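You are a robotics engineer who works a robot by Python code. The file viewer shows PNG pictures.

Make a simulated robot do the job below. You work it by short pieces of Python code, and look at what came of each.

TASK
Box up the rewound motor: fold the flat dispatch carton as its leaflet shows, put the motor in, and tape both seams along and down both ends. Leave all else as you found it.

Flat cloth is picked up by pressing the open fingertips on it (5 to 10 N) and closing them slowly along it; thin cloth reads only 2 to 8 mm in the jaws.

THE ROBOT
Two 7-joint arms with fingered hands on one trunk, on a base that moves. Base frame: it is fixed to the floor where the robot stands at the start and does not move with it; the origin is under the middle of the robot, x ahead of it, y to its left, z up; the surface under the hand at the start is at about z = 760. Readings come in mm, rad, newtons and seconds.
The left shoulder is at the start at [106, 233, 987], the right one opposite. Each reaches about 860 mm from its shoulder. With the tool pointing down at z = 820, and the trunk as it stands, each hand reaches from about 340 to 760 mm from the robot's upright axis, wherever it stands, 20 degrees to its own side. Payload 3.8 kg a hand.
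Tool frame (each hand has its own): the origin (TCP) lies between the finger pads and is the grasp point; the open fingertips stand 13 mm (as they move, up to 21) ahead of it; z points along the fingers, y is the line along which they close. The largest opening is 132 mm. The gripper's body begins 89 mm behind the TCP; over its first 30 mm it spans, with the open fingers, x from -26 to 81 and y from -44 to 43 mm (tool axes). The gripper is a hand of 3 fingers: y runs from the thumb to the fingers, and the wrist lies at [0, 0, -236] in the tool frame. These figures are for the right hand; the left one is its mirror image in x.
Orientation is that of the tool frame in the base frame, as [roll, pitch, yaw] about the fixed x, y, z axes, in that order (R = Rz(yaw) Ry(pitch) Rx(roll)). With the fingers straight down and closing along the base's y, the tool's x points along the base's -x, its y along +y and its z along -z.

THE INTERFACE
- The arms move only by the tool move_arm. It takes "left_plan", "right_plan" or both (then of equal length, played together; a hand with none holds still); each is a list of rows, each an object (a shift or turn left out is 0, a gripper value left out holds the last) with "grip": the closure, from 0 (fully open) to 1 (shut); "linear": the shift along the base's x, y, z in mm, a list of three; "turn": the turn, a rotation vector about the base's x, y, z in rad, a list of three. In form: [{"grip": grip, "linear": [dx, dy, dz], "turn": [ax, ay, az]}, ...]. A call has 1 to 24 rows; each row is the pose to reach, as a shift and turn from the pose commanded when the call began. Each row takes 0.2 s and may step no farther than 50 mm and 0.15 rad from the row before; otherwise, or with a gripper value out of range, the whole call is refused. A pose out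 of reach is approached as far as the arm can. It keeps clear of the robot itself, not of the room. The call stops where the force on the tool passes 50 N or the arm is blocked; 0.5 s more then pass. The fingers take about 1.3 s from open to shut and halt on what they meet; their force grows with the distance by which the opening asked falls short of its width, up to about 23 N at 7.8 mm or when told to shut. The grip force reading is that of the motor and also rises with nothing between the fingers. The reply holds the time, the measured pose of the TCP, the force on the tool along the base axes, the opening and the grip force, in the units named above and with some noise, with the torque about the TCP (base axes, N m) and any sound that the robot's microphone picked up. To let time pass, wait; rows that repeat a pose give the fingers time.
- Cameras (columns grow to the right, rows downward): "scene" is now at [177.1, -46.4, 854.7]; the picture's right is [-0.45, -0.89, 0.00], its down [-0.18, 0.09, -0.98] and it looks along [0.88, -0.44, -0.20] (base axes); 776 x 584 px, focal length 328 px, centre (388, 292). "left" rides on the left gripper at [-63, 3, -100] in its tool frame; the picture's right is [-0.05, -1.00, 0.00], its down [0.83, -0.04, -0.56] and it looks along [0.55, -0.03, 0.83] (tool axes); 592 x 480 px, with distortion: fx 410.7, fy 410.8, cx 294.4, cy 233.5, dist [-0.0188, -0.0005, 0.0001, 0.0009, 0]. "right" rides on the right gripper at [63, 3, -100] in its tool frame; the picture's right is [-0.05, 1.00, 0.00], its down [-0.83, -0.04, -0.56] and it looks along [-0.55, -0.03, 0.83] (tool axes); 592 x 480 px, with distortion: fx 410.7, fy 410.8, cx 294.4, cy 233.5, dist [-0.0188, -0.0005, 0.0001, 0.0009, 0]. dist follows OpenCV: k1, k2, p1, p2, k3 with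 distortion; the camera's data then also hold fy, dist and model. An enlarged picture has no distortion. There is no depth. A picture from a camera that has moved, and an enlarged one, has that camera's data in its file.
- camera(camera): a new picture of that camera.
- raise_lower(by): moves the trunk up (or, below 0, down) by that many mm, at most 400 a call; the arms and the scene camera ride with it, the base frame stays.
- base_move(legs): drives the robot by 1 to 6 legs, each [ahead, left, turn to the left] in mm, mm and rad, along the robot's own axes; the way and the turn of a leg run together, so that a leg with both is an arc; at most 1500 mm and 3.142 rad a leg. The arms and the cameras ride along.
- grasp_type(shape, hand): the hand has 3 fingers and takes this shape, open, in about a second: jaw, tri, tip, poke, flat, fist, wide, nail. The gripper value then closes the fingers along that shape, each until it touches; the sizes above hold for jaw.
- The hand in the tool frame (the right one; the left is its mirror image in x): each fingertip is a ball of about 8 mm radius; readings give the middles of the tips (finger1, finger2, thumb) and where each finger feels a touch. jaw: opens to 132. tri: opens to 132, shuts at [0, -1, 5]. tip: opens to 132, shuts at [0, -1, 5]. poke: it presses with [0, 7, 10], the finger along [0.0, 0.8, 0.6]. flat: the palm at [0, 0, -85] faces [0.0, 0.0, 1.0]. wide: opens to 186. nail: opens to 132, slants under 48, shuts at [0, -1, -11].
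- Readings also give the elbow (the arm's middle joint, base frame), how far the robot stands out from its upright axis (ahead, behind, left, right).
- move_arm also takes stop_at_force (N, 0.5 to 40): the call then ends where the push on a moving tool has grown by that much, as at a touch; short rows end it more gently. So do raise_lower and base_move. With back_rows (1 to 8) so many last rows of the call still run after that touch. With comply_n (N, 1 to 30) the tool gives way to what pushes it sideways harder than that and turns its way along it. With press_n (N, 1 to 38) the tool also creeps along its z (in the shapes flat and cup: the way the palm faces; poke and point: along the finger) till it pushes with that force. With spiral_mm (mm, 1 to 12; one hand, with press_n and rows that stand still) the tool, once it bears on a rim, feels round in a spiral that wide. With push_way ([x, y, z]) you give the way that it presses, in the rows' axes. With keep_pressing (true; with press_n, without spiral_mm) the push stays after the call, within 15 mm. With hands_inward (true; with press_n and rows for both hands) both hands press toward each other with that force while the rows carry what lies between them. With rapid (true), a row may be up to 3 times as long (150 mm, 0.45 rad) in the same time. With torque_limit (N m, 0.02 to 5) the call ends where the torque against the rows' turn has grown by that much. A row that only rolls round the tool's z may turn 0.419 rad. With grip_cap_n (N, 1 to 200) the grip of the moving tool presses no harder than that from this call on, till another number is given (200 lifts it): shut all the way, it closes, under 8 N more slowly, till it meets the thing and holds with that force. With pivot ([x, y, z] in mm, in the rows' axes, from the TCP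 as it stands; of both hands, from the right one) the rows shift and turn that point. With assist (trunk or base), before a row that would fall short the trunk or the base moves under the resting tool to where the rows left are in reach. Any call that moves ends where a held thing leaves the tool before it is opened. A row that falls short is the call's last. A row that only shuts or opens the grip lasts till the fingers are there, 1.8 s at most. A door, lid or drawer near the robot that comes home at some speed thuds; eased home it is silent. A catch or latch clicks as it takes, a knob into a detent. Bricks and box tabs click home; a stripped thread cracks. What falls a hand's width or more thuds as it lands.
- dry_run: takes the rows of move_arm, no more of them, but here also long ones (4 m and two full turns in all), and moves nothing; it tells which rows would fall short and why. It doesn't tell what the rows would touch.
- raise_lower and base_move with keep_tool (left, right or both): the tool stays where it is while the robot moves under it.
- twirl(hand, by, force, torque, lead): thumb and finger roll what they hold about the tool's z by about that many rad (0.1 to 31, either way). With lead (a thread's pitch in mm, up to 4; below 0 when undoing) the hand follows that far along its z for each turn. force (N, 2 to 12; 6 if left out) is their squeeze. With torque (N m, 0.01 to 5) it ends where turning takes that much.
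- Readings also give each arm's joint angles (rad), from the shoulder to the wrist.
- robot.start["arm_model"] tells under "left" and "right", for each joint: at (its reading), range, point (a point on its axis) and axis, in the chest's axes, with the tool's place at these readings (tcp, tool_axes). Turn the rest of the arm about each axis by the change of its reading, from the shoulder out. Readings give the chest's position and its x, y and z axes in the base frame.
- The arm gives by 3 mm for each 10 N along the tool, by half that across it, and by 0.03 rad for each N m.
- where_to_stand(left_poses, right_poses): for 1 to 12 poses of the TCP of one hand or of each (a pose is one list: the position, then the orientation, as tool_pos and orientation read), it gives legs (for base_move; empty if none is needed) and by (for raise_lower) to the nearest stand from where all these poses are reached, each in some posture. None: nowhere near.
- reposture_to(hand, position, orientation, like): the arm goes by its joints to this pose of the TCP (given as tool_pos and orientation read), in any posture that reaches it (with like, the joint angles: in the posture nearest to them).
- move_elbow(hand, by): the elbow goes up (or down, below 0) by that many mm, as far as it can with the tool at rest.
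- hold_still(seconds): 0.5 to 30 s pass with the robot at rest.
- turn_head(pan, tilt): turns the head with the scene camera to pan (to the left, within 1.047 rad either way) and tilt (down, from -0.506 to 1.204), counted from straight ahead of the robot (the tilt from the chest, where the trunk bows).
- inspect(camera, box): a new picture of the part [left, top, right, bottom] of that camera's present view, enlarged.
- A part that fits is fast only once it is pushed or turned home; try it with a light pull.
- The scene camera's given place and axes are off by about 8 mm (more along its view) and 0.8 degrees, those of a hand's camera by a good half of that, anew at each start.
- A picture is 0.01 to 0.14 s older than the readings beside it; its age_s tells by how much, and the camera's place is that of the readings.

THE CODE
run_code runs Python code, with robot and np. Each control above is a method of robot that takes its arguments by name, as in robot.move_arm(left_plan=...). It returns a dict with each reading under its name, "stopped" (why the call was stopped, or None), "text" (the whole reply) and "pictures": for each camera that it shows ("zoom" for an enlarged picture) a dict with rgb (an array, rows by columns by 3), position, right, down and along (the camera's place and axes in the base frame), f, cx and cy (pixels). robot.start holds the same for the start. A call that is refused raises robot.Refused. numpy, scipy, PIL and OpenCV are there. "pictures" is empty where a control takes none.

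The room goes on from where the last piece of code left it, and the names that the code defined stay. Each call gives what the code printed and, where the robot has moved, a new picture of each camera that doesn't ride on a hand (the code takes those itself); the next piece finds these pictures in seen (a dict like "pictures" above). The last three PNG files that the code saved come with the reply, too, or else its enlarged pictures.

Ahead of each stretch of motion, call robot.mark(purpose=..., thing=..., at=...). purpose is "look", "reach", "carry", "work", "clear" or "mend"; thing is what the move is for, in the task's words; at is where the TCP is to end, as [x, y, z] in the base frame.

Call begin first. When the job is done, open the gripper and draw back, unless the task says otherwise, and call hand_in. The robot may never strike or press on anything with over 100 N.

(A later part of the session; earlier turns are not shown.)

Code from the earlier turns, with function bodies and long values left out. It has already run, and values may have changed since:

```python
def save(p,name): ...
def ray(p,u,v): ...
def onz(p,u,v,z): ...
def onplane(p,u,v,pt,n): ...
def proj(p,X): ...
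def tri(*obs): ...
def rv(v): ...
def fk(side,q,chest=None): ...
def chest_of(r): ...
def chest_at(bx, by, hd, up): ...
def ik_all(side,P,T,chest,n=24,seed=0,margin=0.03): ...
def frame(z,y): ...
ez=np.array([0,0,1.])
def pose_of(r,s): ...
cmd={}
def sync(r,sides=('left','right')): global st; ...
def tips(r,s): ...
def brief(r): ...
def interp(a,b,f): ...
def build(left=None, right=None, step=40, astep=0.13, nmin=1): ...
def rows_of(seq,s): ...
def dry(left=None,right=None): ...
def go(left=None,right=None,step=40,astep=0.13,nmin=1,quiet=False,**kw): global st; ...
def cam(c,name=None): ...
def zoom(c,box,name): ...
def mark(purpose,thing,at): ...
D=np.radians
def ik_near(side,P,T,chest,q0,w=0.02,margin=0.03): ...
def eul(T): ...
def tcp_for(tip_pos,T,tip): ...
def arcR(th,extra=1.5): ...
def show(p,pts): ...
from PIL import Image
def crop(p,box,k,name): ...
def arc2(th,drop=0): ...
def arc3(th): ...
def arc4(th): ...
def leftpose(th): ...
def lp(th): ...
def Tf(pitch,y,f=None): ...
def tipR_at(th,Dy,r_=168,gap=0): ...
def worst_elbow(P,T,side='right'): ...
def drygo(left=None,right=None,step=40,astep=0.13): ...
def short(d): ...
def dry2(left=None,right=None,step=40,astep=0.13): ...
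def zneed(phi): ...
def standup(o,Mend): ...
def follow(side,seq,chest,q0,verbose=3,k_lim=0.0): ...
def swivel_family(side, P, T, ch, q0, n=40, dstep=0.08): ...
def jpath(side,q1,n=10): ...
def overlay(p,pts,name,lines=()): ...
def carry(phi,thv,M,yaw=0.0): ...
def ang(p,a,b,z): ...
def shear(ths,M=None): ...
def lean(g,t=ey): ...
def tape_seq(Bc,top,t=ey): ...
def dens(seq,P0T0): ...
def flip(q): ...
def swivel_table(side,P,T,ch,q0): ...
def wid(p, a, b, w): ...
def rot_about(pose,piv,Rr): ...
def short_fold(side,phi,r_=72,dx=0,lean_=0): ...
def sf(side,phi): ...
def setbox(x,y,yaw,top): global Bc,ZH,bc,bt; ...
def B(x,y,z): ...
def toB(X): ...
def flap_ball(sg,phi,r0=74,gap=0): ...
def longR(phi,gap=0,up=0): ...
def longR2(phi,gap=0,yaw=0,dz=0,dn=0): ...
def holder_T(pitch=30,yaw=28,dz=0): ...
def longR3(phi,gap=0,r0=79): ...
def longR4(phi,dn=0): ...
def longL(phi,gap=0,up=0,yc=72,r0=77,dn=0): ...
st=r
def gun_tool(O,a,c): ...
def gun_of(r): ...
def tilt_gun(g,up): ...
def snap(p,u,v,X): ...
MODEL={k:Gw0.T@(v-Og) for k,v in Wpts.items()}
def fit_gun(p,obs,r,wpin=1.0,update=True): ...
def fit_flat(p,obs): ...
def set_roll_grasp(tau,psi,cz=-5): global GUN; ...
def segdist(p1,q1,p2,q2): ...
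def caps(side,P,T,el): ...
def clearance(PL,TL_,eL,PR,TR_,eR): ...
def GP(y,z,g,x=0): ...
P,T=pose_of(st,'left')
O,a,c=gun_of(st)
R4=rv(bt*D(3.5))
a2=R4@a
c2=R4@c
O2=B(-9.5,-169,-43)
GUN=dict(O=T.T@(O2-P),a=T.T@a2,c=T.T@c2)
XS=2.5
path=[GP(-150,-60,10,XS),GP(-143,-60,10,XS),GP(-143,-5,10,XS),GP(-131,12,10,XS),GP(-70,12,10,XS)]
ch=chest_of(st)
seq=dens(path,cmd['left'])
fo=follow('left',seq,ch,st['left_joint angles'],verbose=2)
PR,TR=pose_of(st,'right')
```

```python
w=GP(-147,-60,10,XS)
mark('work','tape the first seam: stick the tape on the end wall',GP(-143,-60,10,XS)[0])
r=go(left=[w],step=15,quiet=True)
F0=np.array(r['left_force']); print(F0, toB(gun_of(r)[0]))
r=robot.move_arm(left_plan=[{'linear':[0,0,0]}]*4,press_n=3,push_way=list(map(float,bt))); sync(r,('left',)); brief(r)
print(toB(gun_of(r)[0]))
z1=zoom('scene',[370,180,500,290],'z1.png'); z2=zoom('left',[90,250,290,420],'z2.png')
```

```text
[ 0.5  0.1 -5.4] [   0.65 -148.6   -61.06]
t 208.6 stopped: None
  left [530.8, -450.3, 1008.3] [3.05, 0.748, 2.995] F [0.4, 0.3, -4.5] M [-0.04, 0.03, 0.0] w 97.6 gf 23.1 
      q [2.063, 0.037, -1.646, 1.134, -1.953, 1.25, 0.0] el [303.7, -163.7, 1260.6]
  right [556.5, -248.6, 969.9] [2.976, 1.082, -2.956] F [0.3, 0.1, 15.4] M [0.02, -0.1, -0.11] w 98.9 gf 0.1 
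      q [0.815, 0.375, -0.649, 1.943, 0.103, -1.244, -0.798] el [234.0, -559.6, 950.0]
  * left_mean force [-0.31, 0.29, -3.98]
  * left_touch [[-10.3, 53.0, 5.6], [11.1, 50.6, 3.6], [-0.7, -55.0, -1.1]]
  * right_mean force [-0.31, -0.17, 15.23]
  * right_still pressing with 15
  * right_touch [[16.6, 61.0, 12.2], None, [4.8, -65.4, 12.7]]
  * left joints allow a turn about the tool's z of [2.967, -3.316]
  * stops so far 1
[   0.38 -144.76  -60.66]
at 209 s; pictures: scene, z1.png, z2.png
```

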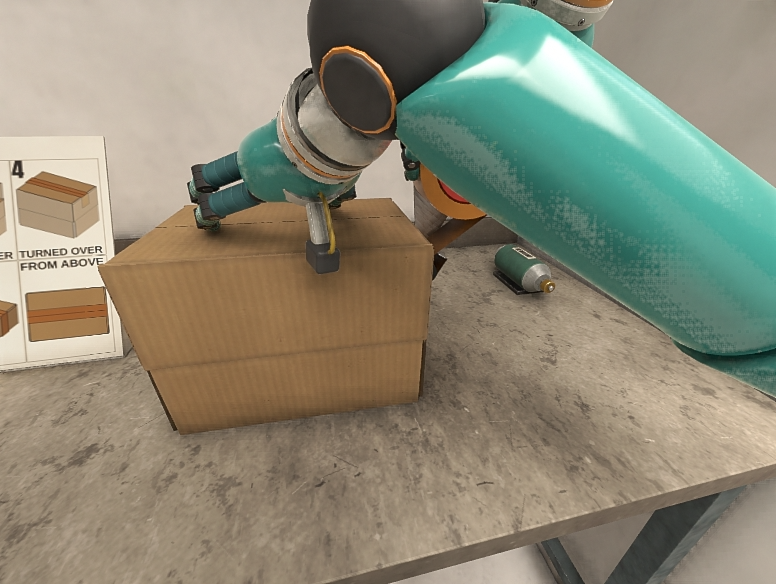

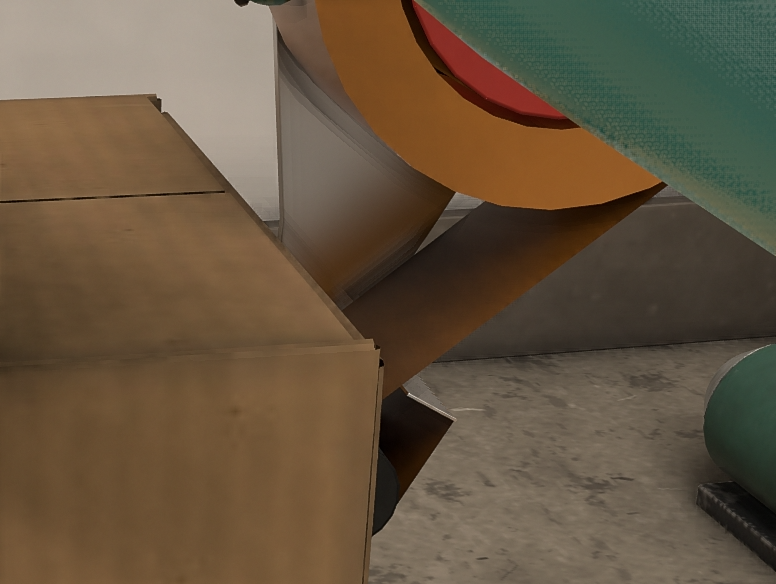

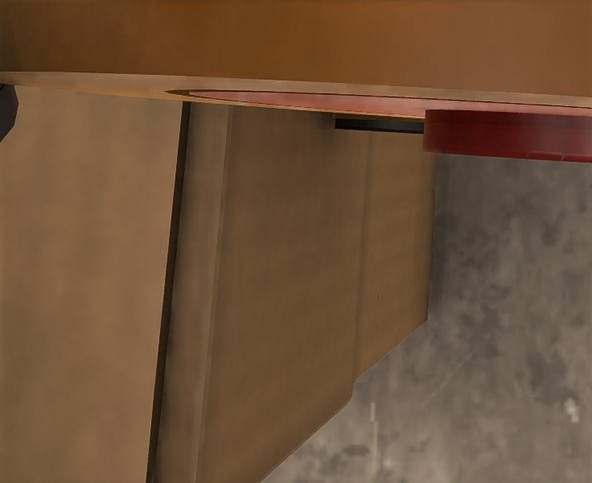

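```python
r=robot.move_arm(left_plan=[{'linear':[0,0,0]}]*9,press_n=3,push_way=list(map(float,bt))); sync(r,('left',)); brief(r)
print(toB(gun_of(r)[0]))
z1=zoom('scene',[370,180,500,290],'z1.png'); z2=zoom('left',[90,250,290,420],'z2.png')
```

```text
t 210.9 stopped: None
  left [532.0, -446.5, 1007.9] [3.06, 0.748, 3.003] F [-0.7, -3.2, -5.0] M [-0.34, 0.02, 0.05] w 97.8 gf 23.0 
      q [2.061, 0.058, -1.648, 1.164, -1.96, 1.244, 0.017] el [305.7, -163.8, 1256.5]
  right [556.4, -248.5, 969.9] [2.974, 1.082, -2.956] F [-0.1, 0.5, 15.3] M [0.09, -0.1, 0.02] w 99.3 gf 0.0 
      q [0.815, 0.377, -0.649, 1.943, 0.106, -1.241, -0.798] el [233.3, -559.4, 945.8]
  * left_mean force [-0.18, -1.35, -3.93]
  * left_touch [[-11.0, 51.5, 6.0], [11.0, 51.0, 3.8], [0.1, -54.7, -2.6]]
  * right_mean force [0.36, -0.63, 15.3]
  * right_still pressing with 15
  * right_touch [[15.5, 60.7, 14.2], None, [4.5, -65.3, 12.9]]
  * left joints allow a turn about the tool's z of [2.967, -3.316]
  * stops so far 1
[   1.14 -141.72  -61.37]
at 211 s; pictures: scene, z1.png, z2.png
```

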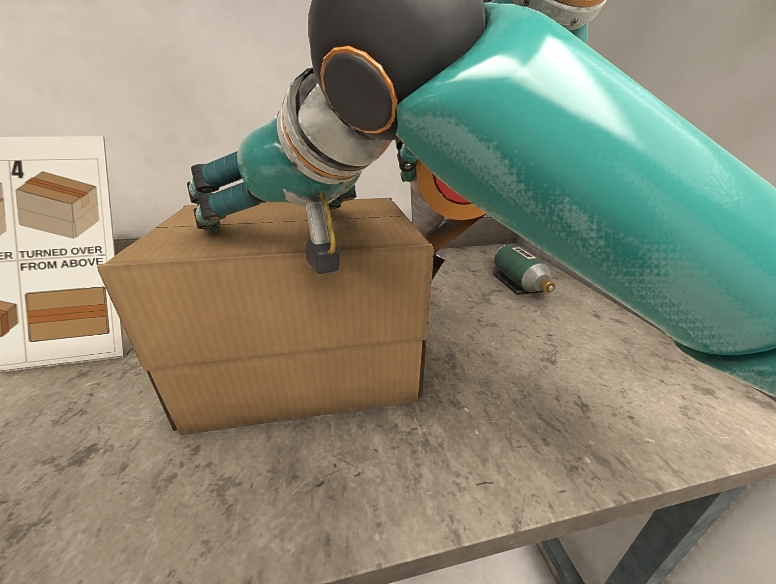

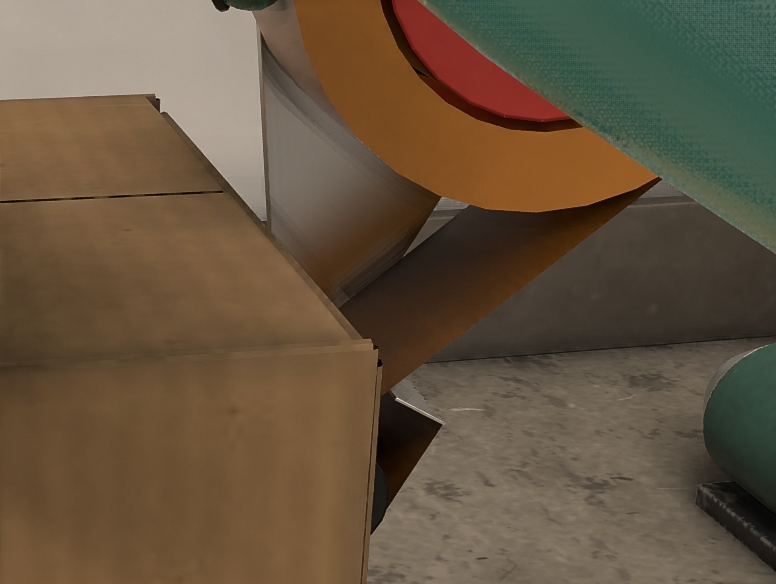

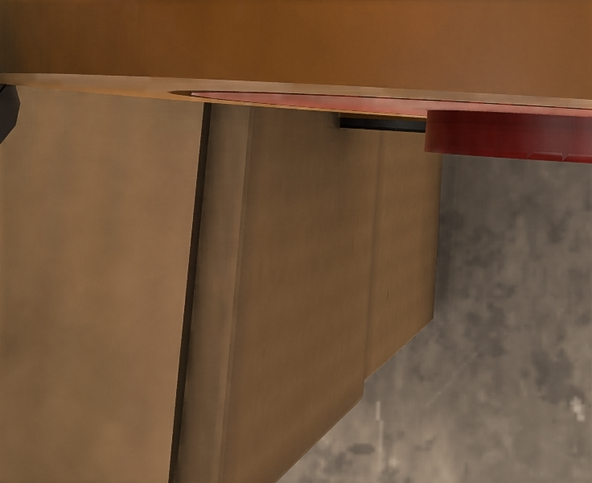

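```python
mark('work','tape the first seam: roll the tape up the end wall',GP(-143,-12,10,XS)[0])
r=robot.move_arm(left_plan=[{'linear':[0,0,6.0*i]} for i in range(1,9)],press_n=3,push_way=list(map(float,bt))); sync(r,('left',)); brief(r)
print(toB(gun_of(r)[0]))
z1=zoom('scene',[370,180,500,290],'z1.png'); z2=zoom('left',[90,250,290,420],'z2.png')
```

```text
t 212.9 stopped: None
  left [532.6, -444.6, 1057.1] [3.062, 0.749, 3.003] F [0.6, -3.2, -5.5] M [-0.36, 0.02, 0.04] w 97.7 gf 23.3 
      q [2.126, 0.098, -1.592, 1.168, -1.901, 1.288, -0.045] el [302.3, -154.4, 1285.1]
  right [556.8, -248.6, 969.7] [2.974, 1.082, -2.956] F [0.4, 0.4, 15.2] M [0.08, -0.05, 0.08] w 98.1 gf 0.0 
      q [0.815, 0.377, -0.649, 1.943, 0.106, -1.241, -0.798] el [233.3, -559.4, 945.8]
  * left_touch [[-10.4, 52.2, 6.0], [11.1, 51.1, 4.5], [0.7, -54.7, -0.7]]
  * right_still pressing with 15
  * right_touch [[15.5, 61.3, 13.2], None, [5.1, -65.3, 11.8]]
  * left joints allow a turn about the tool's z of [2.967, -3.491]
  * stops so far 1
[   1.74 -139.95  -12.23]
at 213 s; pictures: scene, z1.png, z2.png
```

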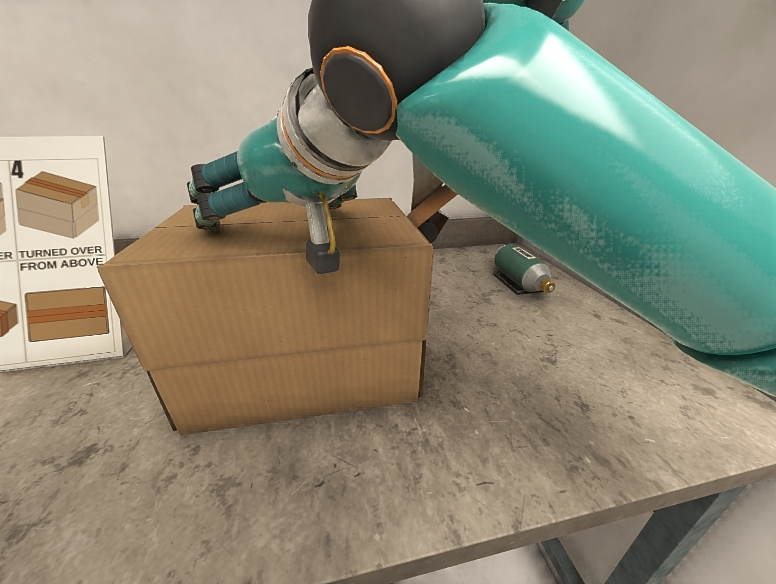

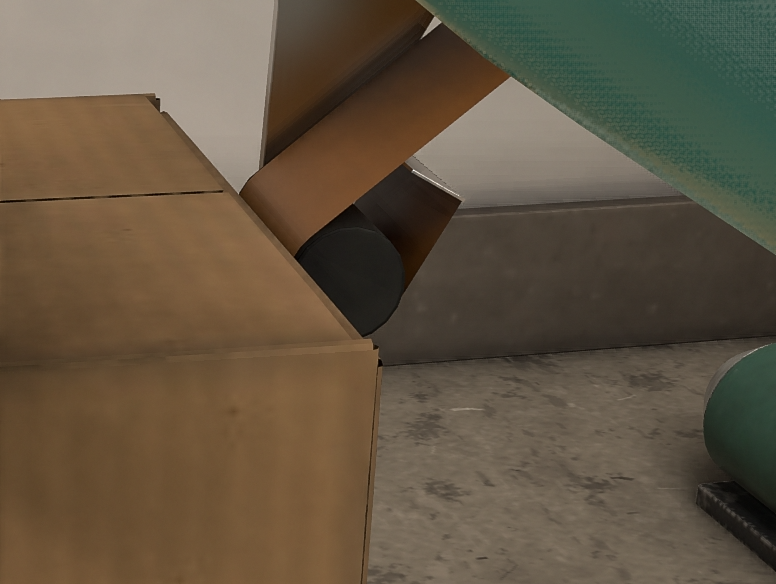

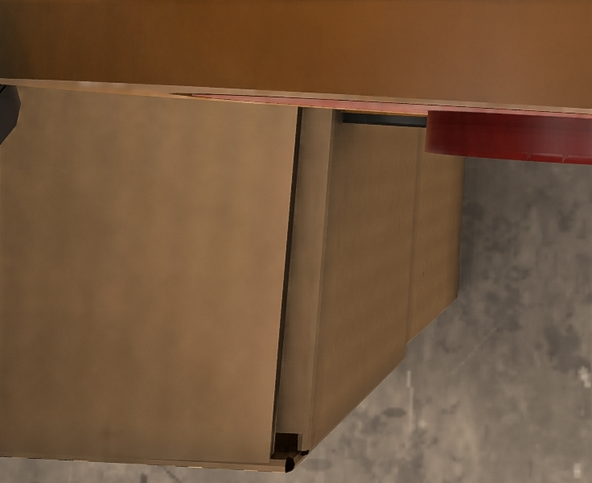

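```python
z2=zoom('left',[180,255,270,325],'z2.png'); z1=zoom('scene',[405,200,455,290],'z1.png'); pl=cam('left','l.png')
print(toB(pl['position']))
print(st['text'])
```

```text
[ -26.49 -186.02  218.7 ]
time_s: 212.9
left_tool_pos: [532.6, -444.6, 1057.1]
left_orientation: [3.062, 0.749, 3.003]
left_force: [0.6, -3.2, -5.5]
left_torque: [-0.36, 0.02, 0.04]
left_gripper_width: 97.7
left_finger_force: 23.3
left_shape: jaw
left_fingertips: [[-12.9, 56.8, 4.9], [11.9, 56.2, 5.4], [-0.8, -60.6, 3.5]]
left_touch: [[-10.4, 52.2, 6.0], [11.1, 51.1, 4.5], [0.7, -54.7, -0.7]]
left_joint angles: [2.126, 0.098, -1.592, 1.168, -1.901, 1.288, -0.045]
left_elbow: [302.3, -154.4, 1285.1]
right_tool_pos: [556.8, -248.6, 969.7]
right_orientation: [2.974, 1.082, -2.956]
right_force: [0.4, 0.4, 15.2]
right_still pressing with: 15
right_torque: [0.08, -0.05, 0.08]
right_gripper_width: 98.1
right_finger_force: 0.0
right_shape: jaw
right_fingertips: [[11.5, 57.5, 4.9], [-12.3, 58.5, 5.1], [-0.7, -58.1, 3.3]]
right_touch: [[15.5, 61.3, 13.2], -, [5.1, -65.3, 11.8]]
right_joint angles: [0.815, 0.377, -0.649, 1.943, 0.106, -1.241, -0.798]
right_elbow: [233.3, -559.4, 945.8]
left joints allow a turn about the tool's z of: [2.967, -3.491]
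trunk travel left (down, up): [-475.0, 6.0]
robot x, y, heading: [-10.7, -248.5, -0.0]
stands out: [605.0, 280.0, 315.0, 378.0]
chest position: [-22.1, -251.7, 1177.3]
chest axes: [[0.9873, -0.0022, -0.1586], [0.0023, 1.0, 0.0004], [0.1586, -0.0008, 0.9873]]
head pan, tilt: [-0.251, 0.501]
stops so far: 1
at 213 s; pictures: z2.png, z1.png, l.png
```

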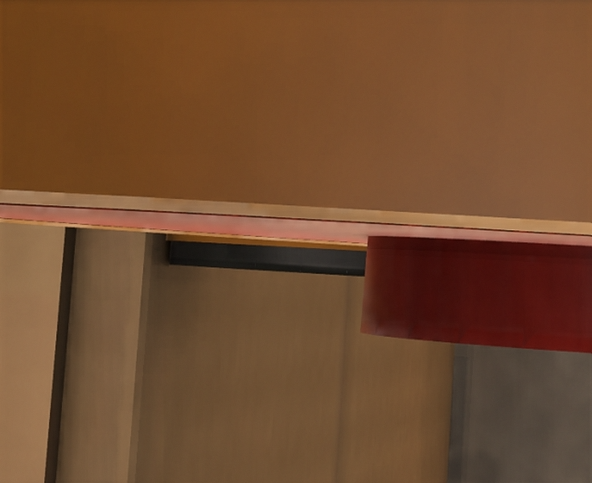

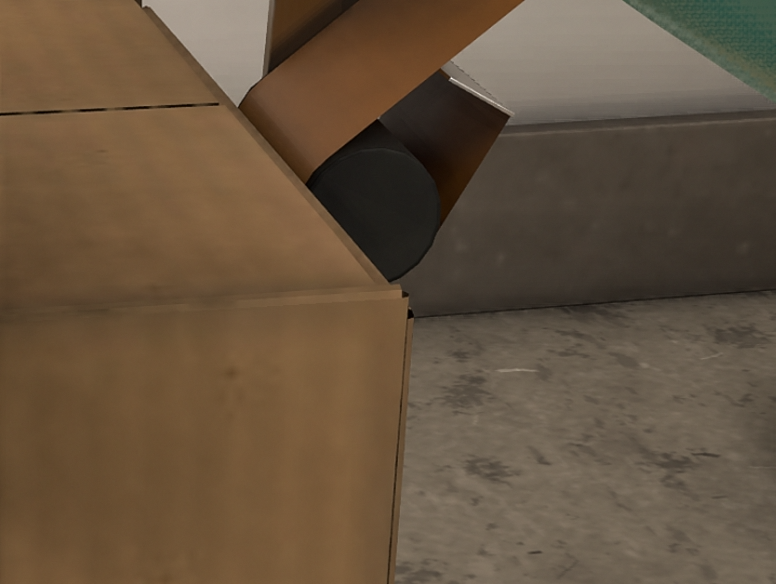

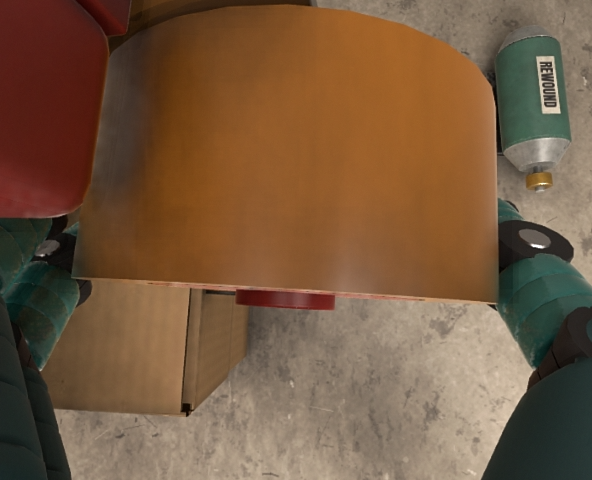

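```python
for xs in (-20,-23,-26):
    print(xs, toB(onplane(z1,376,214,B(xs,0,0),bc)).round(1), toB(onplane(z1,513,114,B(xs,0,0),bc)).round(1))
print('seam end', toB(onz(z1,219,103,953)).round(1),'near corner',toB(onz(z1,401,286,953)).round(1))
print('seam end by plane', toB(onplane(z1,219,103,B(2.5,0,0),bc)).round(1))
X,e=tri((z1,312,195),(z2,168,250)); print(toB(X),e)
```

```text
-20 [ -20.  -144.6  -13.8] [ -20.  -167.2    2.2]
-23 [ -23.  -143.7  -12.8] [ -23.  -166.1    3.1]
-26 [ -26.  -142.8  -11.7] [ -26. -165.    4.]
seam end [   2.5 -122.     0. ] near corner [ -89.9 -127.7    0. ]
seam end by plane [   2.5 -122.     0. ]
[ -23.71 -131.86   -8.47] [0.5, 0.5]
at 213 s; pictures: none, as the robot has not moved
```

```python
O0=toB(gun_of(st)[0]); print(O0)
pts=[(-140,-5),(-138.5,0.5),(-135,4.5),(-131,8),(-126.5,10),(-121,11),(-113,11),(-105,11)]
def rel_rows(pts,O0): return [{'linear':[float(v) for v in bt*(y-O0[1])+ez*(z-O0[2])]} for y,z in pts]
mark('work','tape the first seam: round the edge and on along the seam',GP(-105,11,10,XS)[0])
r=robot.move_arm(left_plan=rel_rows(pts,O0)); sync(r,('left',)); brief(r)
print(toB(gun_of(r)[0]))
z1=zoom('scene',[350,170,480,270],'z1.png'); z2=zoom('left',[90,250,400,420],'z2.png')
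```

```text
[   1.74 -139.95  -12.23]
t 215.0 stopped: None
  left [534.8, -409.8, 1080.3] [3.045, 0.75, 2.993] F [-0.1, -0.6, -5.0] M [-0.03, 0.04, 0.03] w 97.7 gf 23.5 
      q [2.147, 0.225, -1.583, 1.311, -1.894, 1.312, -0.04] el [308.3, -119.9, 1307.4]
  right [556.4, -248.4, 969.9] [2.974, 1.082, -2.956] F [0.3, 0.3, 14.6] M [0.04, -0.08, -0.1] w 98.6 gf 0.0 
      q [0.815, 0.377, -0.649, 1.944, 0.106, -1.243, -0.798] el [233.3, -559.4, 945.8]
  * left_touch [[-10.4, 52.3, 6.4], [11.5, 50.7, 4.2], [-0.5, -55.0, -0.9]]
  * right_still pressing with 15
  * right_touch [[16.0, 61.4, 13.4], None, [5.5, -65.0, 13.1]]
  * left joints allow a turn about the tool's z of [2.967, -3.491]
  * stops so far 1
[   1.03 -103.65   11.5 ]
at 215 s; pictures: scene, z1.png, z2.png
```

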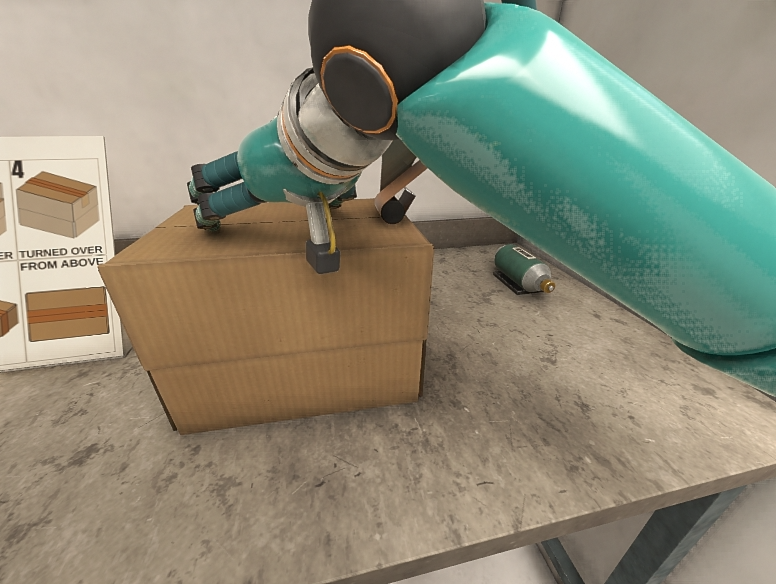

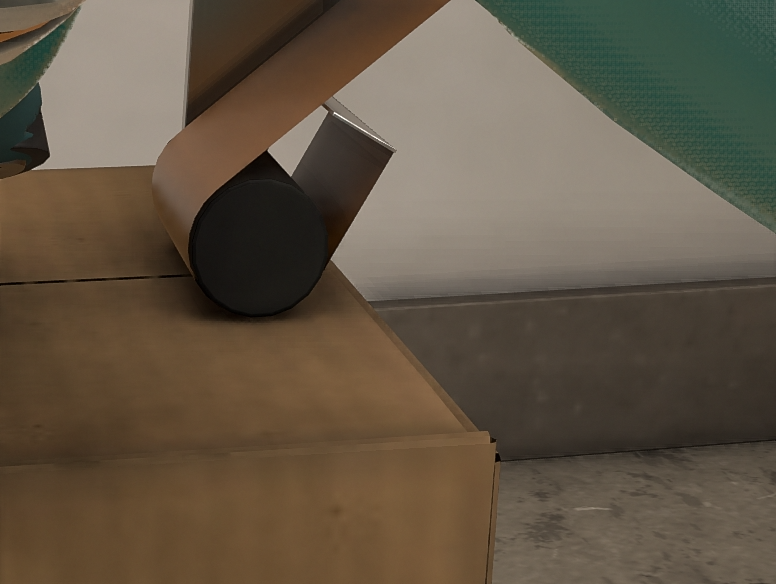

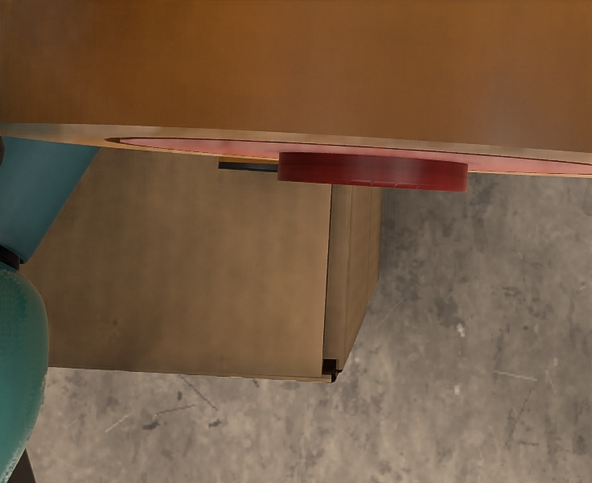

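```python
mark('mend','tape the first seam: tape did not stick, back to the end wall',GP(-165,-35,10,28)[0])
r=go(left=[GP(-125,20,10,8),GP(-155,12,10,20),GP(-165,-20,10,28)],step=20)
print(toB(gun_of(r)[0]))
z1=zoom('scene',[350,170,480,270],'z1.png'); z2=zoom('left',[120,250,300,400],'z2.png')
```

```text
t 216.6 stopped: None
  left [556.0, -475.1, 1048.2] [3.037, 0.759, 2.986] F [-0.1, -0.5, -3.9] M [-0.05, 0.02, 0.0] w 97.4 gf 23.1 
      q [2.101, -0.066, -1.597, 0.857, -1.89, 1.246, -0.192] el [283.7, -200.1, 1256.2]
  right [556.4, -248.6, 969.9] [2.974, 1.082, -2.956] F [0.2, -1.2, 15.4] M [0.04, -0.09, -0.1] w 98.9 gf 0.0 
      q [0.815, 0.377, -0.649, 1.944, 0.106, -1.243, -0.798] el [233.3, -559.4, 945.8]
  * left_touch [[-10.9, 51.8, 6.1], [10.8, 50.4, 4.1], [0.6, -55.5, -0.7]]
  * right_still pressing with 15
  * right_touch [[16.8, 60.3, 14.2], None, [5.3, -65.1, 13.2]]
  * left joints allow a turn about the tool's z of [2.793, -3.316]
  * stops so far 1
[  28.99 -166.26  -20.32]
at 217 s; pictures: scene, z1.png, z2.png
```

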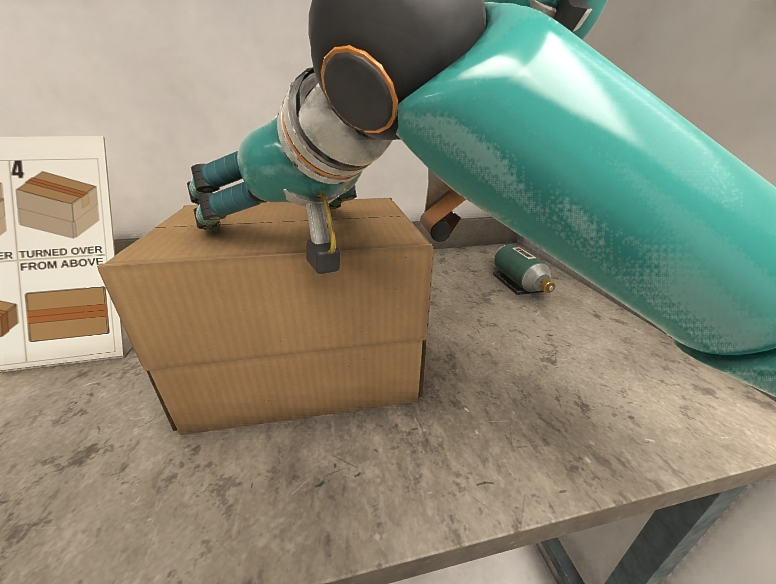

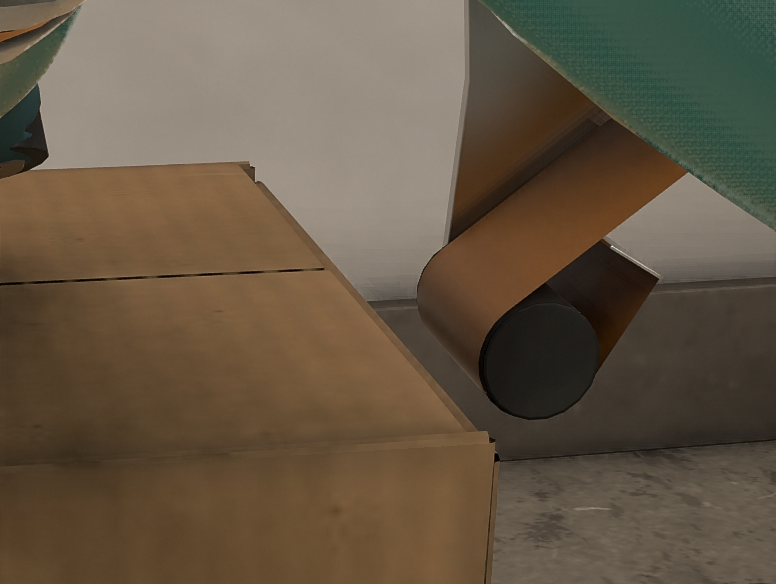

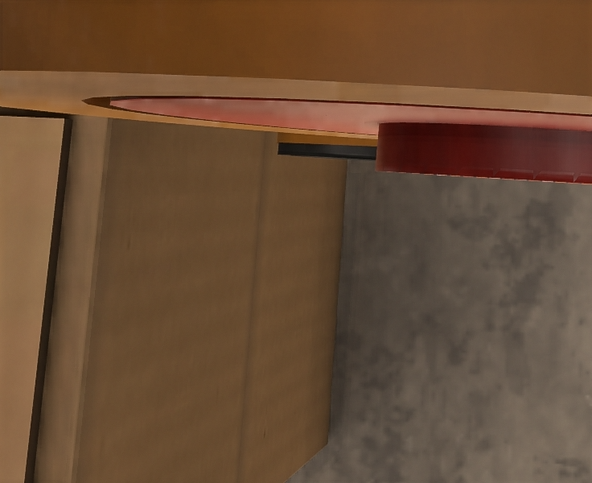

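```python
z1=zoom('scene',[412,195,476,247],'z1.png')
im=np.asarray(z1['rgb']).astype(float); im=255*(im/255)**0.55; Image.fromarray(im.clip(0,255).astype(np.uint8)).save('z1b.png')
import os; print(sorted(os.listdir('.')))
```

```text
['.link', '.mark', '.new', '.shown', 'l.png', 'l0.png', 'now.json', 'pics', 'printed.txt', 'r.png', 's.png', 's6.png', 'z0.png', 'z1.png', 'z1b.png', 'z2.png', 'z3.png']
at 217 s; pictures: z1.png, z1b.png
```

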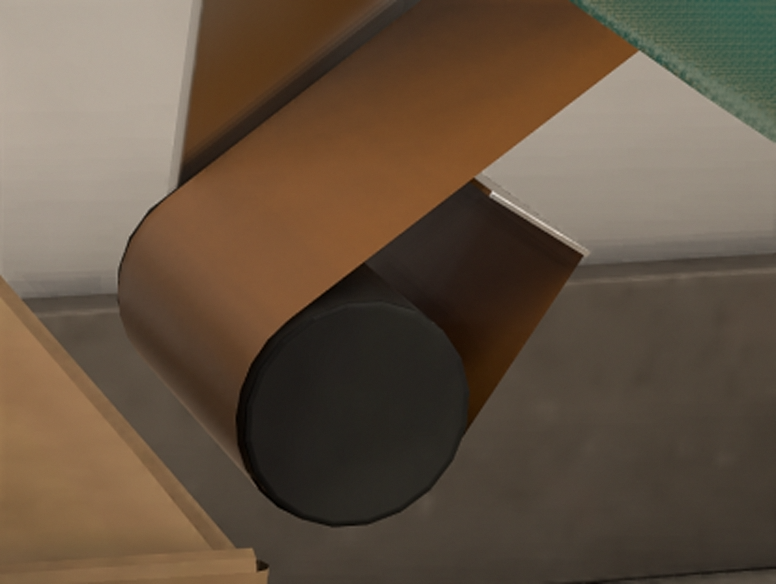

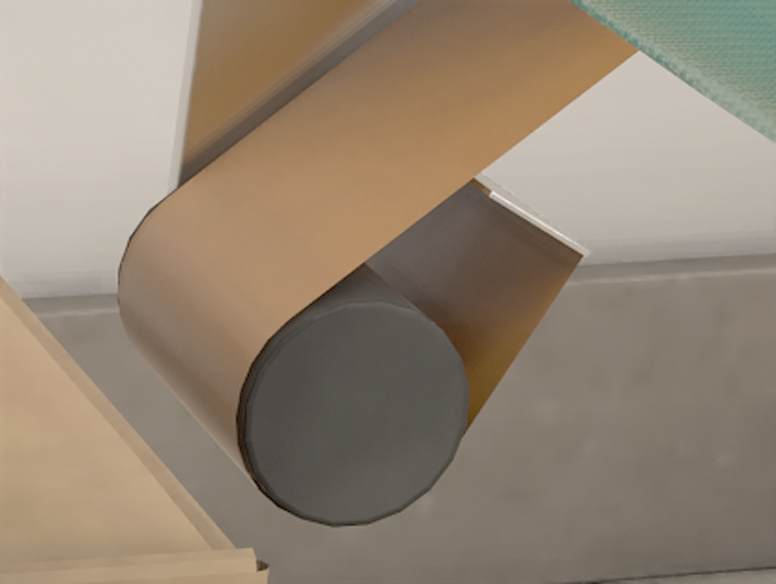

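```python
def chk(path,verbose=0):
    ch=chest_of(st); seq=dens(path,cmd['left'])
    fo=follow('left',seq,ch,st['left_joint angles'],verbose=verbose)
    PR,TR=pose_of(st,'right')
    cl=[clearance(w[0],w[1],f[1],PR,TR,np.array(st['right_elbow'])) for w,f in zip(seq,fo)]
    print('minclear',min(cl),'last',cl[-1],'q',fo[-1][0],'err',max(f[2] for f in fo).round(3)); return cl
for g in (0,-10,-20,-30):
    path=[GP(-150,-60,g,XS),GP(-142,-60,g,XS),GP(-142,-10,g,XS)]
    print(g,path[1][0].round()); chk(path); print(short(dry2(left=path)))
```

```text
0 [ 530. -468.  999.]
minclear (26, 'fore', 'wrist') last (62, 'fore', 'wrist') q [ 2.15 -0.13 -1.63  0.84 -1.86  1.38 -0.26] err 0.0
every row is in reach
-10 [ 529. -485.  987.]
minclear (22, 'fore', 'fore') last (56, 'fore', 'wrist') q [ 2.12 -0.4  -1.65  0.37 -1.88  1.42 -0.55] err 0.079
left hand would fall short: row 3, 4, 5, 6 (row 3: joint 2 at its end (1 is at the shoulder); short by 19.0 mm and 0.087 rad; the last pose is in reach with the trunk mov
-20 [ 528. -500.  971.]
minclear (10, 'fore', 'fore') last (44, 'fore', 'fore') q [ 2.03 -0.4  -1.42  0.37 -2.26  1.53 -0.63] err 0.239
left hand would fall short: row 3, 4, 5, 6, 7, 8 (row 3: joint 2 at its end (1 is at the shoulder); short by 14.0 mm and 0.087 rad; no clear posture reaches the last pose
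-30 [ 527. -512.  953.]
minclear (-7, 'fore', 'fore') last (26, 'fore', 'fore') q [ 1.96 -0.4  -1.41  0.38 -2.41  1.6  -0.7 ] err 0.387
left hand would fall short: row 3, 4, 5, 6, 7, 8, 9 (row 3: joint 2 at its end (1 is at the shoulder); short by 20.0 mm and 0.122 rad; no clear posture reaches the last p
at 217 s; pictures: scene
```

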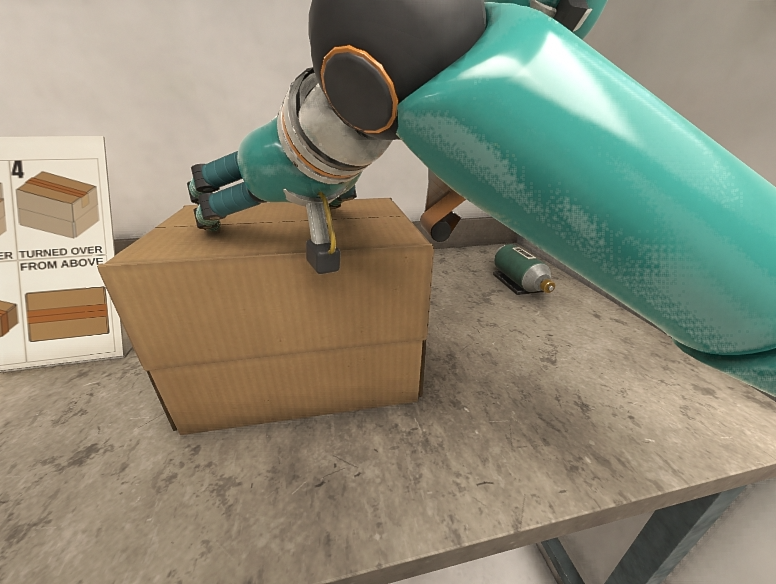

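```python
X,e=tri((z1,247,414),(z2,278,152)); print('front pt near face',toB(X),e)
xs=toB(X)[0]
Cn=onplane(z1,357,414,B(xs,0,0),bc); print('centre near',toB(Cn))
Ff=onplane(z1,119,272,B(xs+50,0,0),bc); print('front far',toB(Ff))
O,a,c=gun_of(st); print('model near centre',toB(O-25*c),'front far',toB(O+25*c+12.3*bt), 'c',c@bc,c@bt,c[2])
print('seam in left cam', toB(onz(z2,40,112,953)), 'flap end',toB(onz(z2,63,118,953)),toB(onz(z2,25,480,953)),'wall edge',toB(onz(z2,108,118,948)),toB(onz(z2,72,480,948)))
```

```text
front pt near face [   1.11 -154.96  -20.05] [0.4, 0.4]
centre near [   1.11 -166.49  -20.57]
front far [  51.11 -153.76  -19.2 ]
model near centre [   3.99 -166.2   -20.39] front far [  53.99 -154.01  -20.26] c 0.9999943424410631 -0.002197166025867984 0.002547066414731406
seam in left cam [   5.51 -121.3     0.  ] flap end [   4.71 -125.18    0.  ] [ -50.57 -125.4     0.  ] wall edge [   5.16 -130.55   -5.  ] [ -51.36 -130.76   -5.  ]
at 217 s; pictures: none, as the robot has not moved
```

```python
P,T=pose_of(st,'left'); GUN['O']=GUN['O']+T.T@(-2.9*bc); XS=4
mark('work','tape the first seam: stick the tape on the end wall',GP(-143,-60,0,XS)[0])
r=go(left=[GP(-152,-52,2,8),GP(-143,-60,0,XS)],step=20,quiet=True)
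print(r['left_force'], toB(gun_of(r)[0]))
r=robot.move_arm(left_plan=[{'linear':[0,0,0]}]*10,press_n=7,push_way=list(map(float,bt))); sync(r,('left',)); brief(r)
print(toB(gun_of(r)[0]))
z1=zoom('scene',[380,190,500,300],'z1.png'); z2=zoom('left',[120,250,300,400],'z2.png')
```

```text
[0.4, 0.8, -3.9] [   2.8  -143.15  -60.55]
t 220.1 stopped: None
  left [533.6, -462.1, 999.6] [2.835, 0.737, 2.848] F [-0.8, -5.0, -4.4] M [-0.62, 0.1, 0.09] w 96.7 gf 23.2 
      q [2.068, -0.127, -1.684, 0.895, -1.92, 1.312, -0.166] el [280.0, -209.2, 1238.7]
  right [556.4, -248.7, 969.9] [2.978, 1.082, -2.956] F [0.7, -0.5, 15.4] M [0.01, -0.11, -0.07] w 98.7 gf 0.1 
      q [0.815, 0.375, -0.651, 1.943, 0.099, -1.246, -0.796] el [227.7, -560.3, 944.2]
  * left_mean force [-0.37, -3.68, -3.82]
  * left_touch [[-10.7, 51.0, 5.5], [11.1, 50.8, 5.4], [0.2, -54.9, -2.3]]
  * right_mean force [0.27, -0.25, 15.35]
  * right_still pressing with 15
  * right_touch [[15.5, 60.1, 12.8], None, [5.4, -64.1, 13.3]]
  * left joints allow a turn about the tool's z of [2.793, -3.316]
  * stops so far 1
[   2.5  -138.53  -61.14]
at 220 s; pictures: scene, z1.png, z2.png
```

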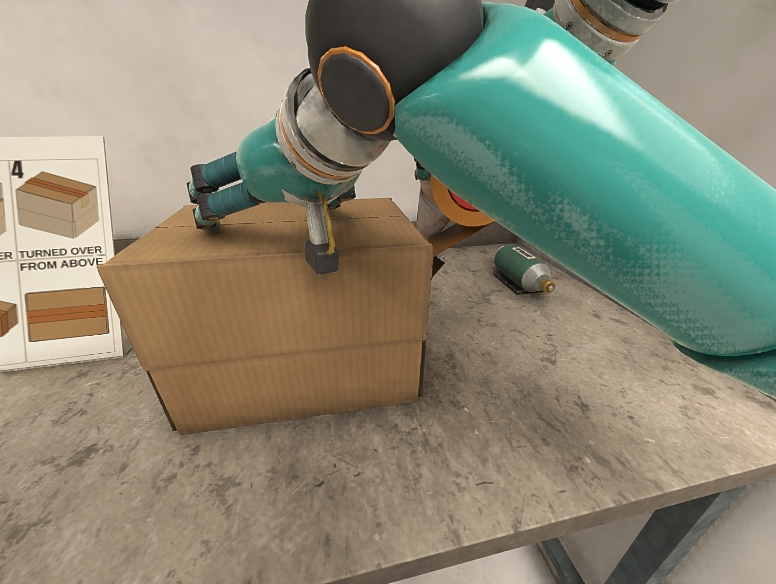

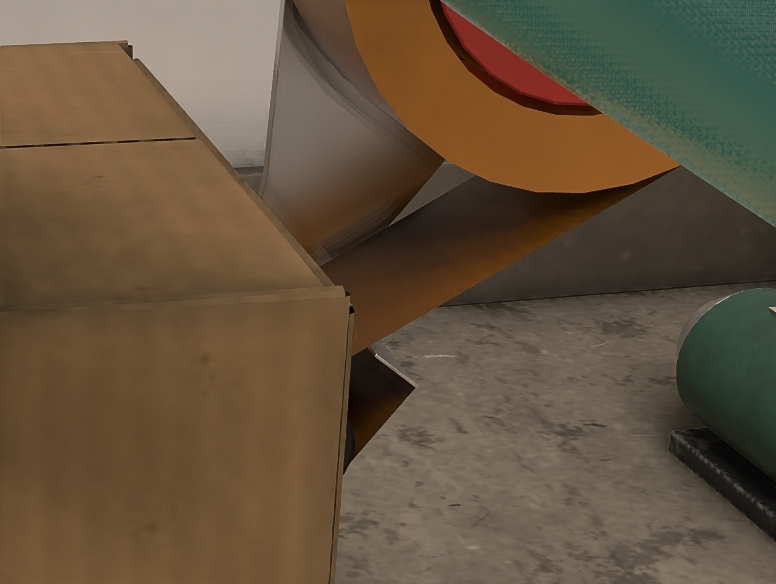

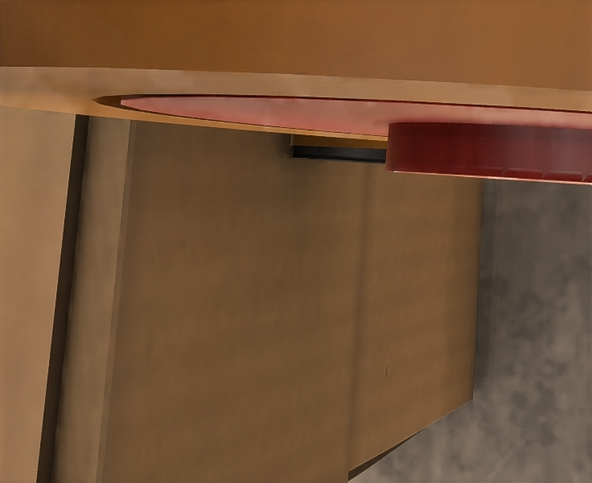

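```python
mark('work','tape the first seam: press the tape on and roll up the end wall',GP(-140,-30,0,XS)[0])
r=robot.move_arm(left_plan=[{'linear':[0,0,0]}]*8+[{'linear':[0,0,5.0*i]} for i in range(1,7)]+[{'linear':[0,0,30.]}]*2,press_n=8,push_way=list(map(float,bt))); sync(r,('left',)); brief(r)
print(toB(gun_of(r)[0]))
z1=zoom('scene',[380,190,500,300],'z1.png'); z2=zoom('left',[120,250,300,400],'z2.png')
```

```text
t 223.6 stopped: None
  left [534.5, -458.1, 1029.1] [2.847, 0.74, 2.857] F [-1.6, -7.1, -5.4] M [-0.83, 0.08, 0.05] w 96.2 gf 22.9 
      q [2.114, -0.077, -1.651, 0.948, -1.895, 1.337, -0.175] el [281.4, -199.6, 1257.1]
  right [556.7, -247.6, 969.1] [2.976, 1.082, -2.957] F [0.6, 1.1, 14.9] M [0.1, -0.07, -0.02] w 99.4 gf 0.0 
      q [0.815, 0.374, -0.651, 1.943, 0.099, -1.246, -0.796] el [227.7, -560.3, 944.2]
  * left_mean force [-0.2, -7.4, -4.84]
  * left_touch [[-10.8, 49.9, 6.3], [10.3, 48.8, 6.0], [-0.6, -57.3, -2.8]]
  * right_mean force [-0.46, 1.41, 15.12]
  * right_still pressing with 15
  * right_touch [[15.7, 61.4, 14.1], None, [4.9, -63.8, 12.6]]
  * left joints allow a turn about the tool's z of [2.793, -3.316]
  * heard rip
  * stops so far 1
[   3.11 -135.47  -32.19]
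at 224 s; pictures: scene, z1.png, z2.png
```

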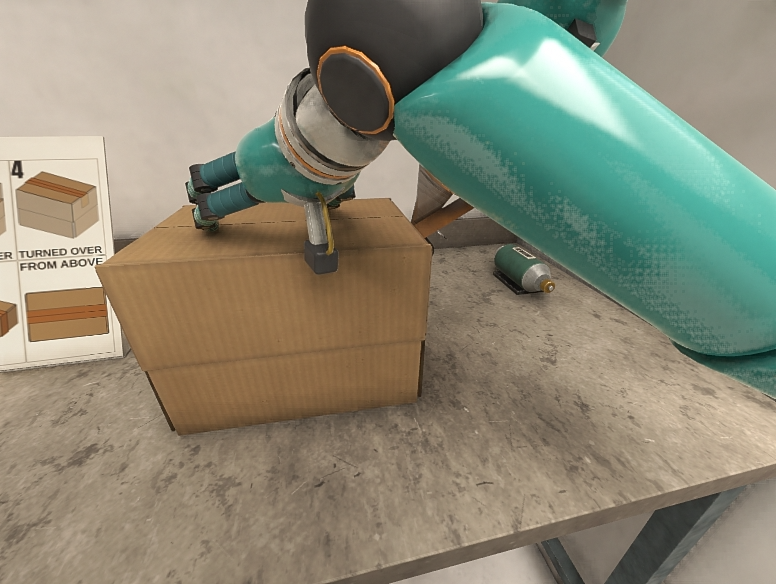

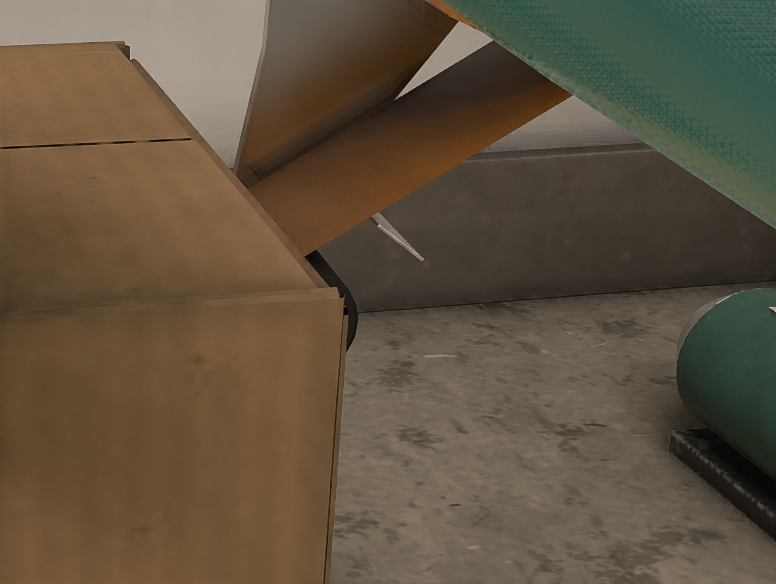

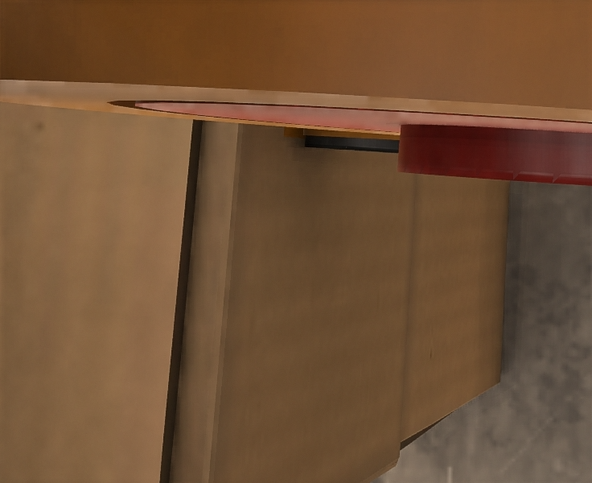

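```python
mark('work','tape the first seam: up the wall, round the edge',GP(-112,11,0,XS)[0])
r=robot.move_arm(left_plan=[{'linear':[0,0,v]} for v in (6.,12,18,24)],press_n=7.5,push_way=list(map(float,bt))); sync(r,('left',))
print(r['left_force'],r['left_torque'],toB(gun_of(r)[0]),r.get('heard'))
pts=[(0,4.5),(0,8),(1,10.5),(5,13),(9,14),(15,14),(22,14),(22,14)]
r=robot.move_arm(left_plan=[{'linear':[float(v) for v in bt*y+ez*z]} for y,z in pts]); sync(r,('left',)); brief(r)
print(toB(gun_of(r)[0]))
z1=zoom('scene',[350,170,480,270],'z1.png'); z2=zoom('left',[120,250,340,420],'z2.png')
```

```text
[-0.9, -7.8, -6.0] [-0.78, 0.03, 0.07] [   3.53 -133.58   -8.01] rip
t 226.8 stopped: None
  left [535.1, -430.3, 1068.7] [2.794, 0.738, 2.823] F [0.4, -0.7, 2.6] M [0.25, -0.1, -0.02] w 97.1 gf 22.6 
      q [2.171, 0.031, -1.628, 1.065, -1.869, 1.396, -0.201] el [286.5, -173.9, 1287.9]
  right [555.8, -248.5, 968.3] [2.971, 1.081, -2.956] F [-0.1, 1.6, 15.9] M [0.0, -0.12, -0.14] w 98.1 gf 0.1 
      q [0.813, 0.377, -0.649, 1.943, 0.108, -1.237, -0.798] el [229.4, -556.6, 948.6]
  * left_touch [[-10.6, 52.2, 6.2], [10.6, 50.8, 4.0], [-0.3, -54.9, -2.2]]
  * right_still pressing with 15
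  * right_touch [[15.7, 61.4, 13.1], None, [5.6, -64.8, 12.5]]
  * left joints allow a turn about the tool's z of [2.793, -3.316]
  * heard rip
  * stops so far 1
[   1.87 -103.57    9.8 ]
at 227 s; pictures: scene, z1.png, z2.png
```

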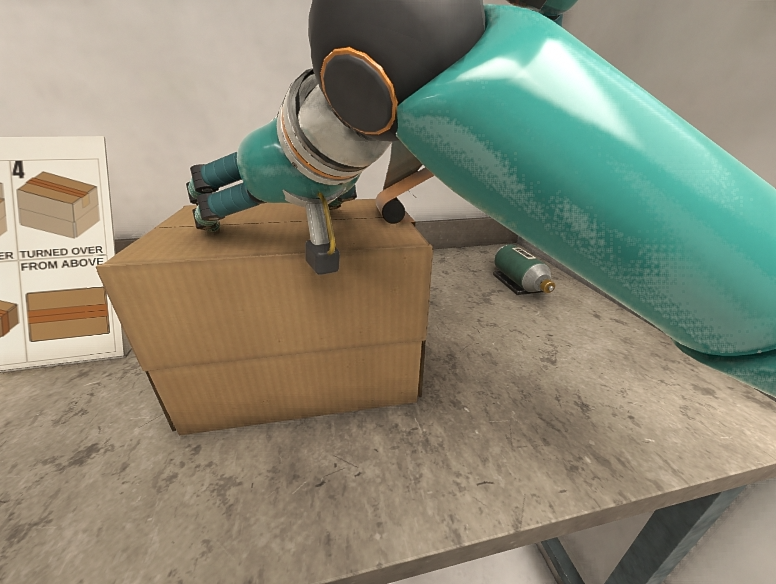

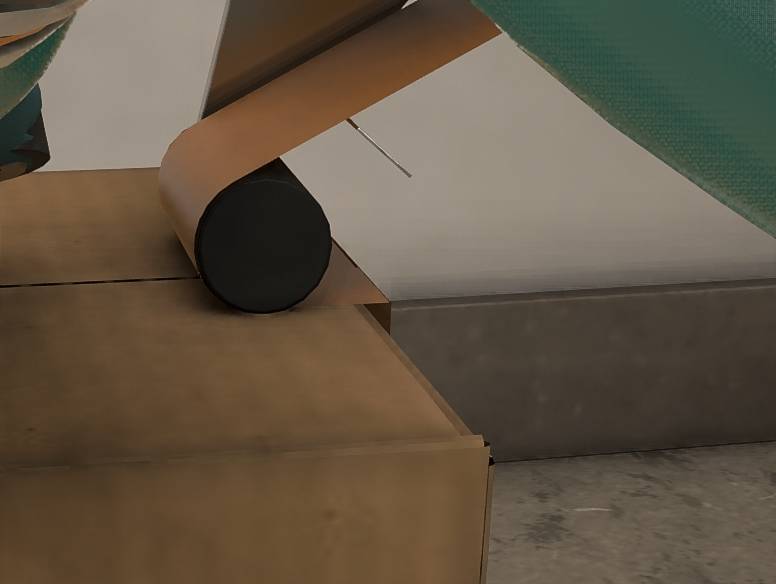

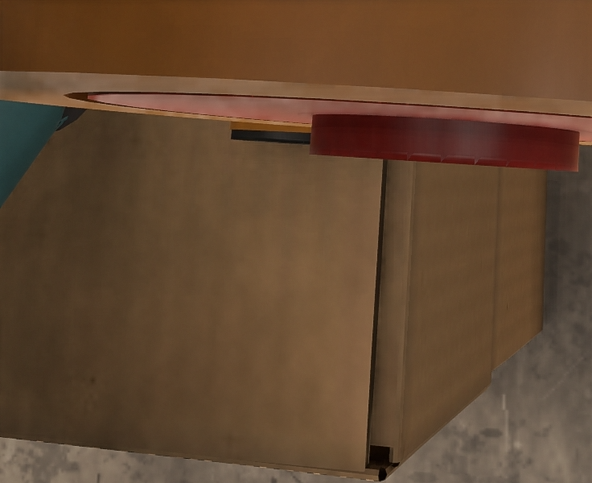

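```python
def roll_rows(dy,dz,dg,n,hold=0):
    rows=[{'linear':[float(v) for v in (bt*dy+ez*dz)*i/n],'turn':[float(v) for v in -bc*D(dg)*i/n]} for i in range(1,n+1)]
    return rows+[rows[-1]]*hold
def piv():
    return [float(v) for v in gun_of(st)[0]-pose_of(st,'left')[0]]
mark('work','tape the first seam: along the seam',GP(-72,11,6,XS)[0])
r=robot.move_arm(left_plan=roll_rows(30,0,6,6,2),pivot=piv(),press_n=6.5,push_way=[0,0,-1]); sync(r,('left',)); brief(r)
print(toB(gun_of(r)[0]))
z1=zoom('scene',[320,160,460,270],'z1.png'); z2=zoom('left',[0,200,340,480],'z2.png')
```

```text
t 228.8 stopped: None
  left [538.7, -390.0, 1075.4] [2.929, 0.757, 2.912] F [-0.2, -0.8, 2.9] M [0.25, -0.12, 0.0] w 97.1 gf 23.0 
      q [2.149, 0.239, -1.618, 1.337, -1.906, 1.342, -0.07] el [309.8, -118.5, 1308.4]
  right [555.6, -248.8, 968.5] [2.975, 1.082, -2.955] F [0.1, 1.2, 15.1] M [-0.03, -0.14, -0.18] w 99.0 gf 0.0 
      q [0.813, 0.377, -0.649, 1.943, 0.106, -1.241, -0.798] el [229.4, -556.6, 948.6]
  * left_mean force [0.27, -0.2, 3.45]
  * left_touch [[-10.6, 52.5, 6.2], [11.4, 50.5, 3.8], [-0.5, -55.0, -2.4]]
  * right_mean force [0.31, 0.74, 15.0]
  * right_still pressing with 15
  * right_touch [[15.8, 60.6, 13.9], None, [4.3, -64.6, 13.5]]
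  * left joints allow a turn about the tool's z of [2.967, -3.491]
  * heard rip
  * stops so far 1
[  2.13 -74.1   10.65]
at 229 s; pictures: scene, z1.png, z2.png
```

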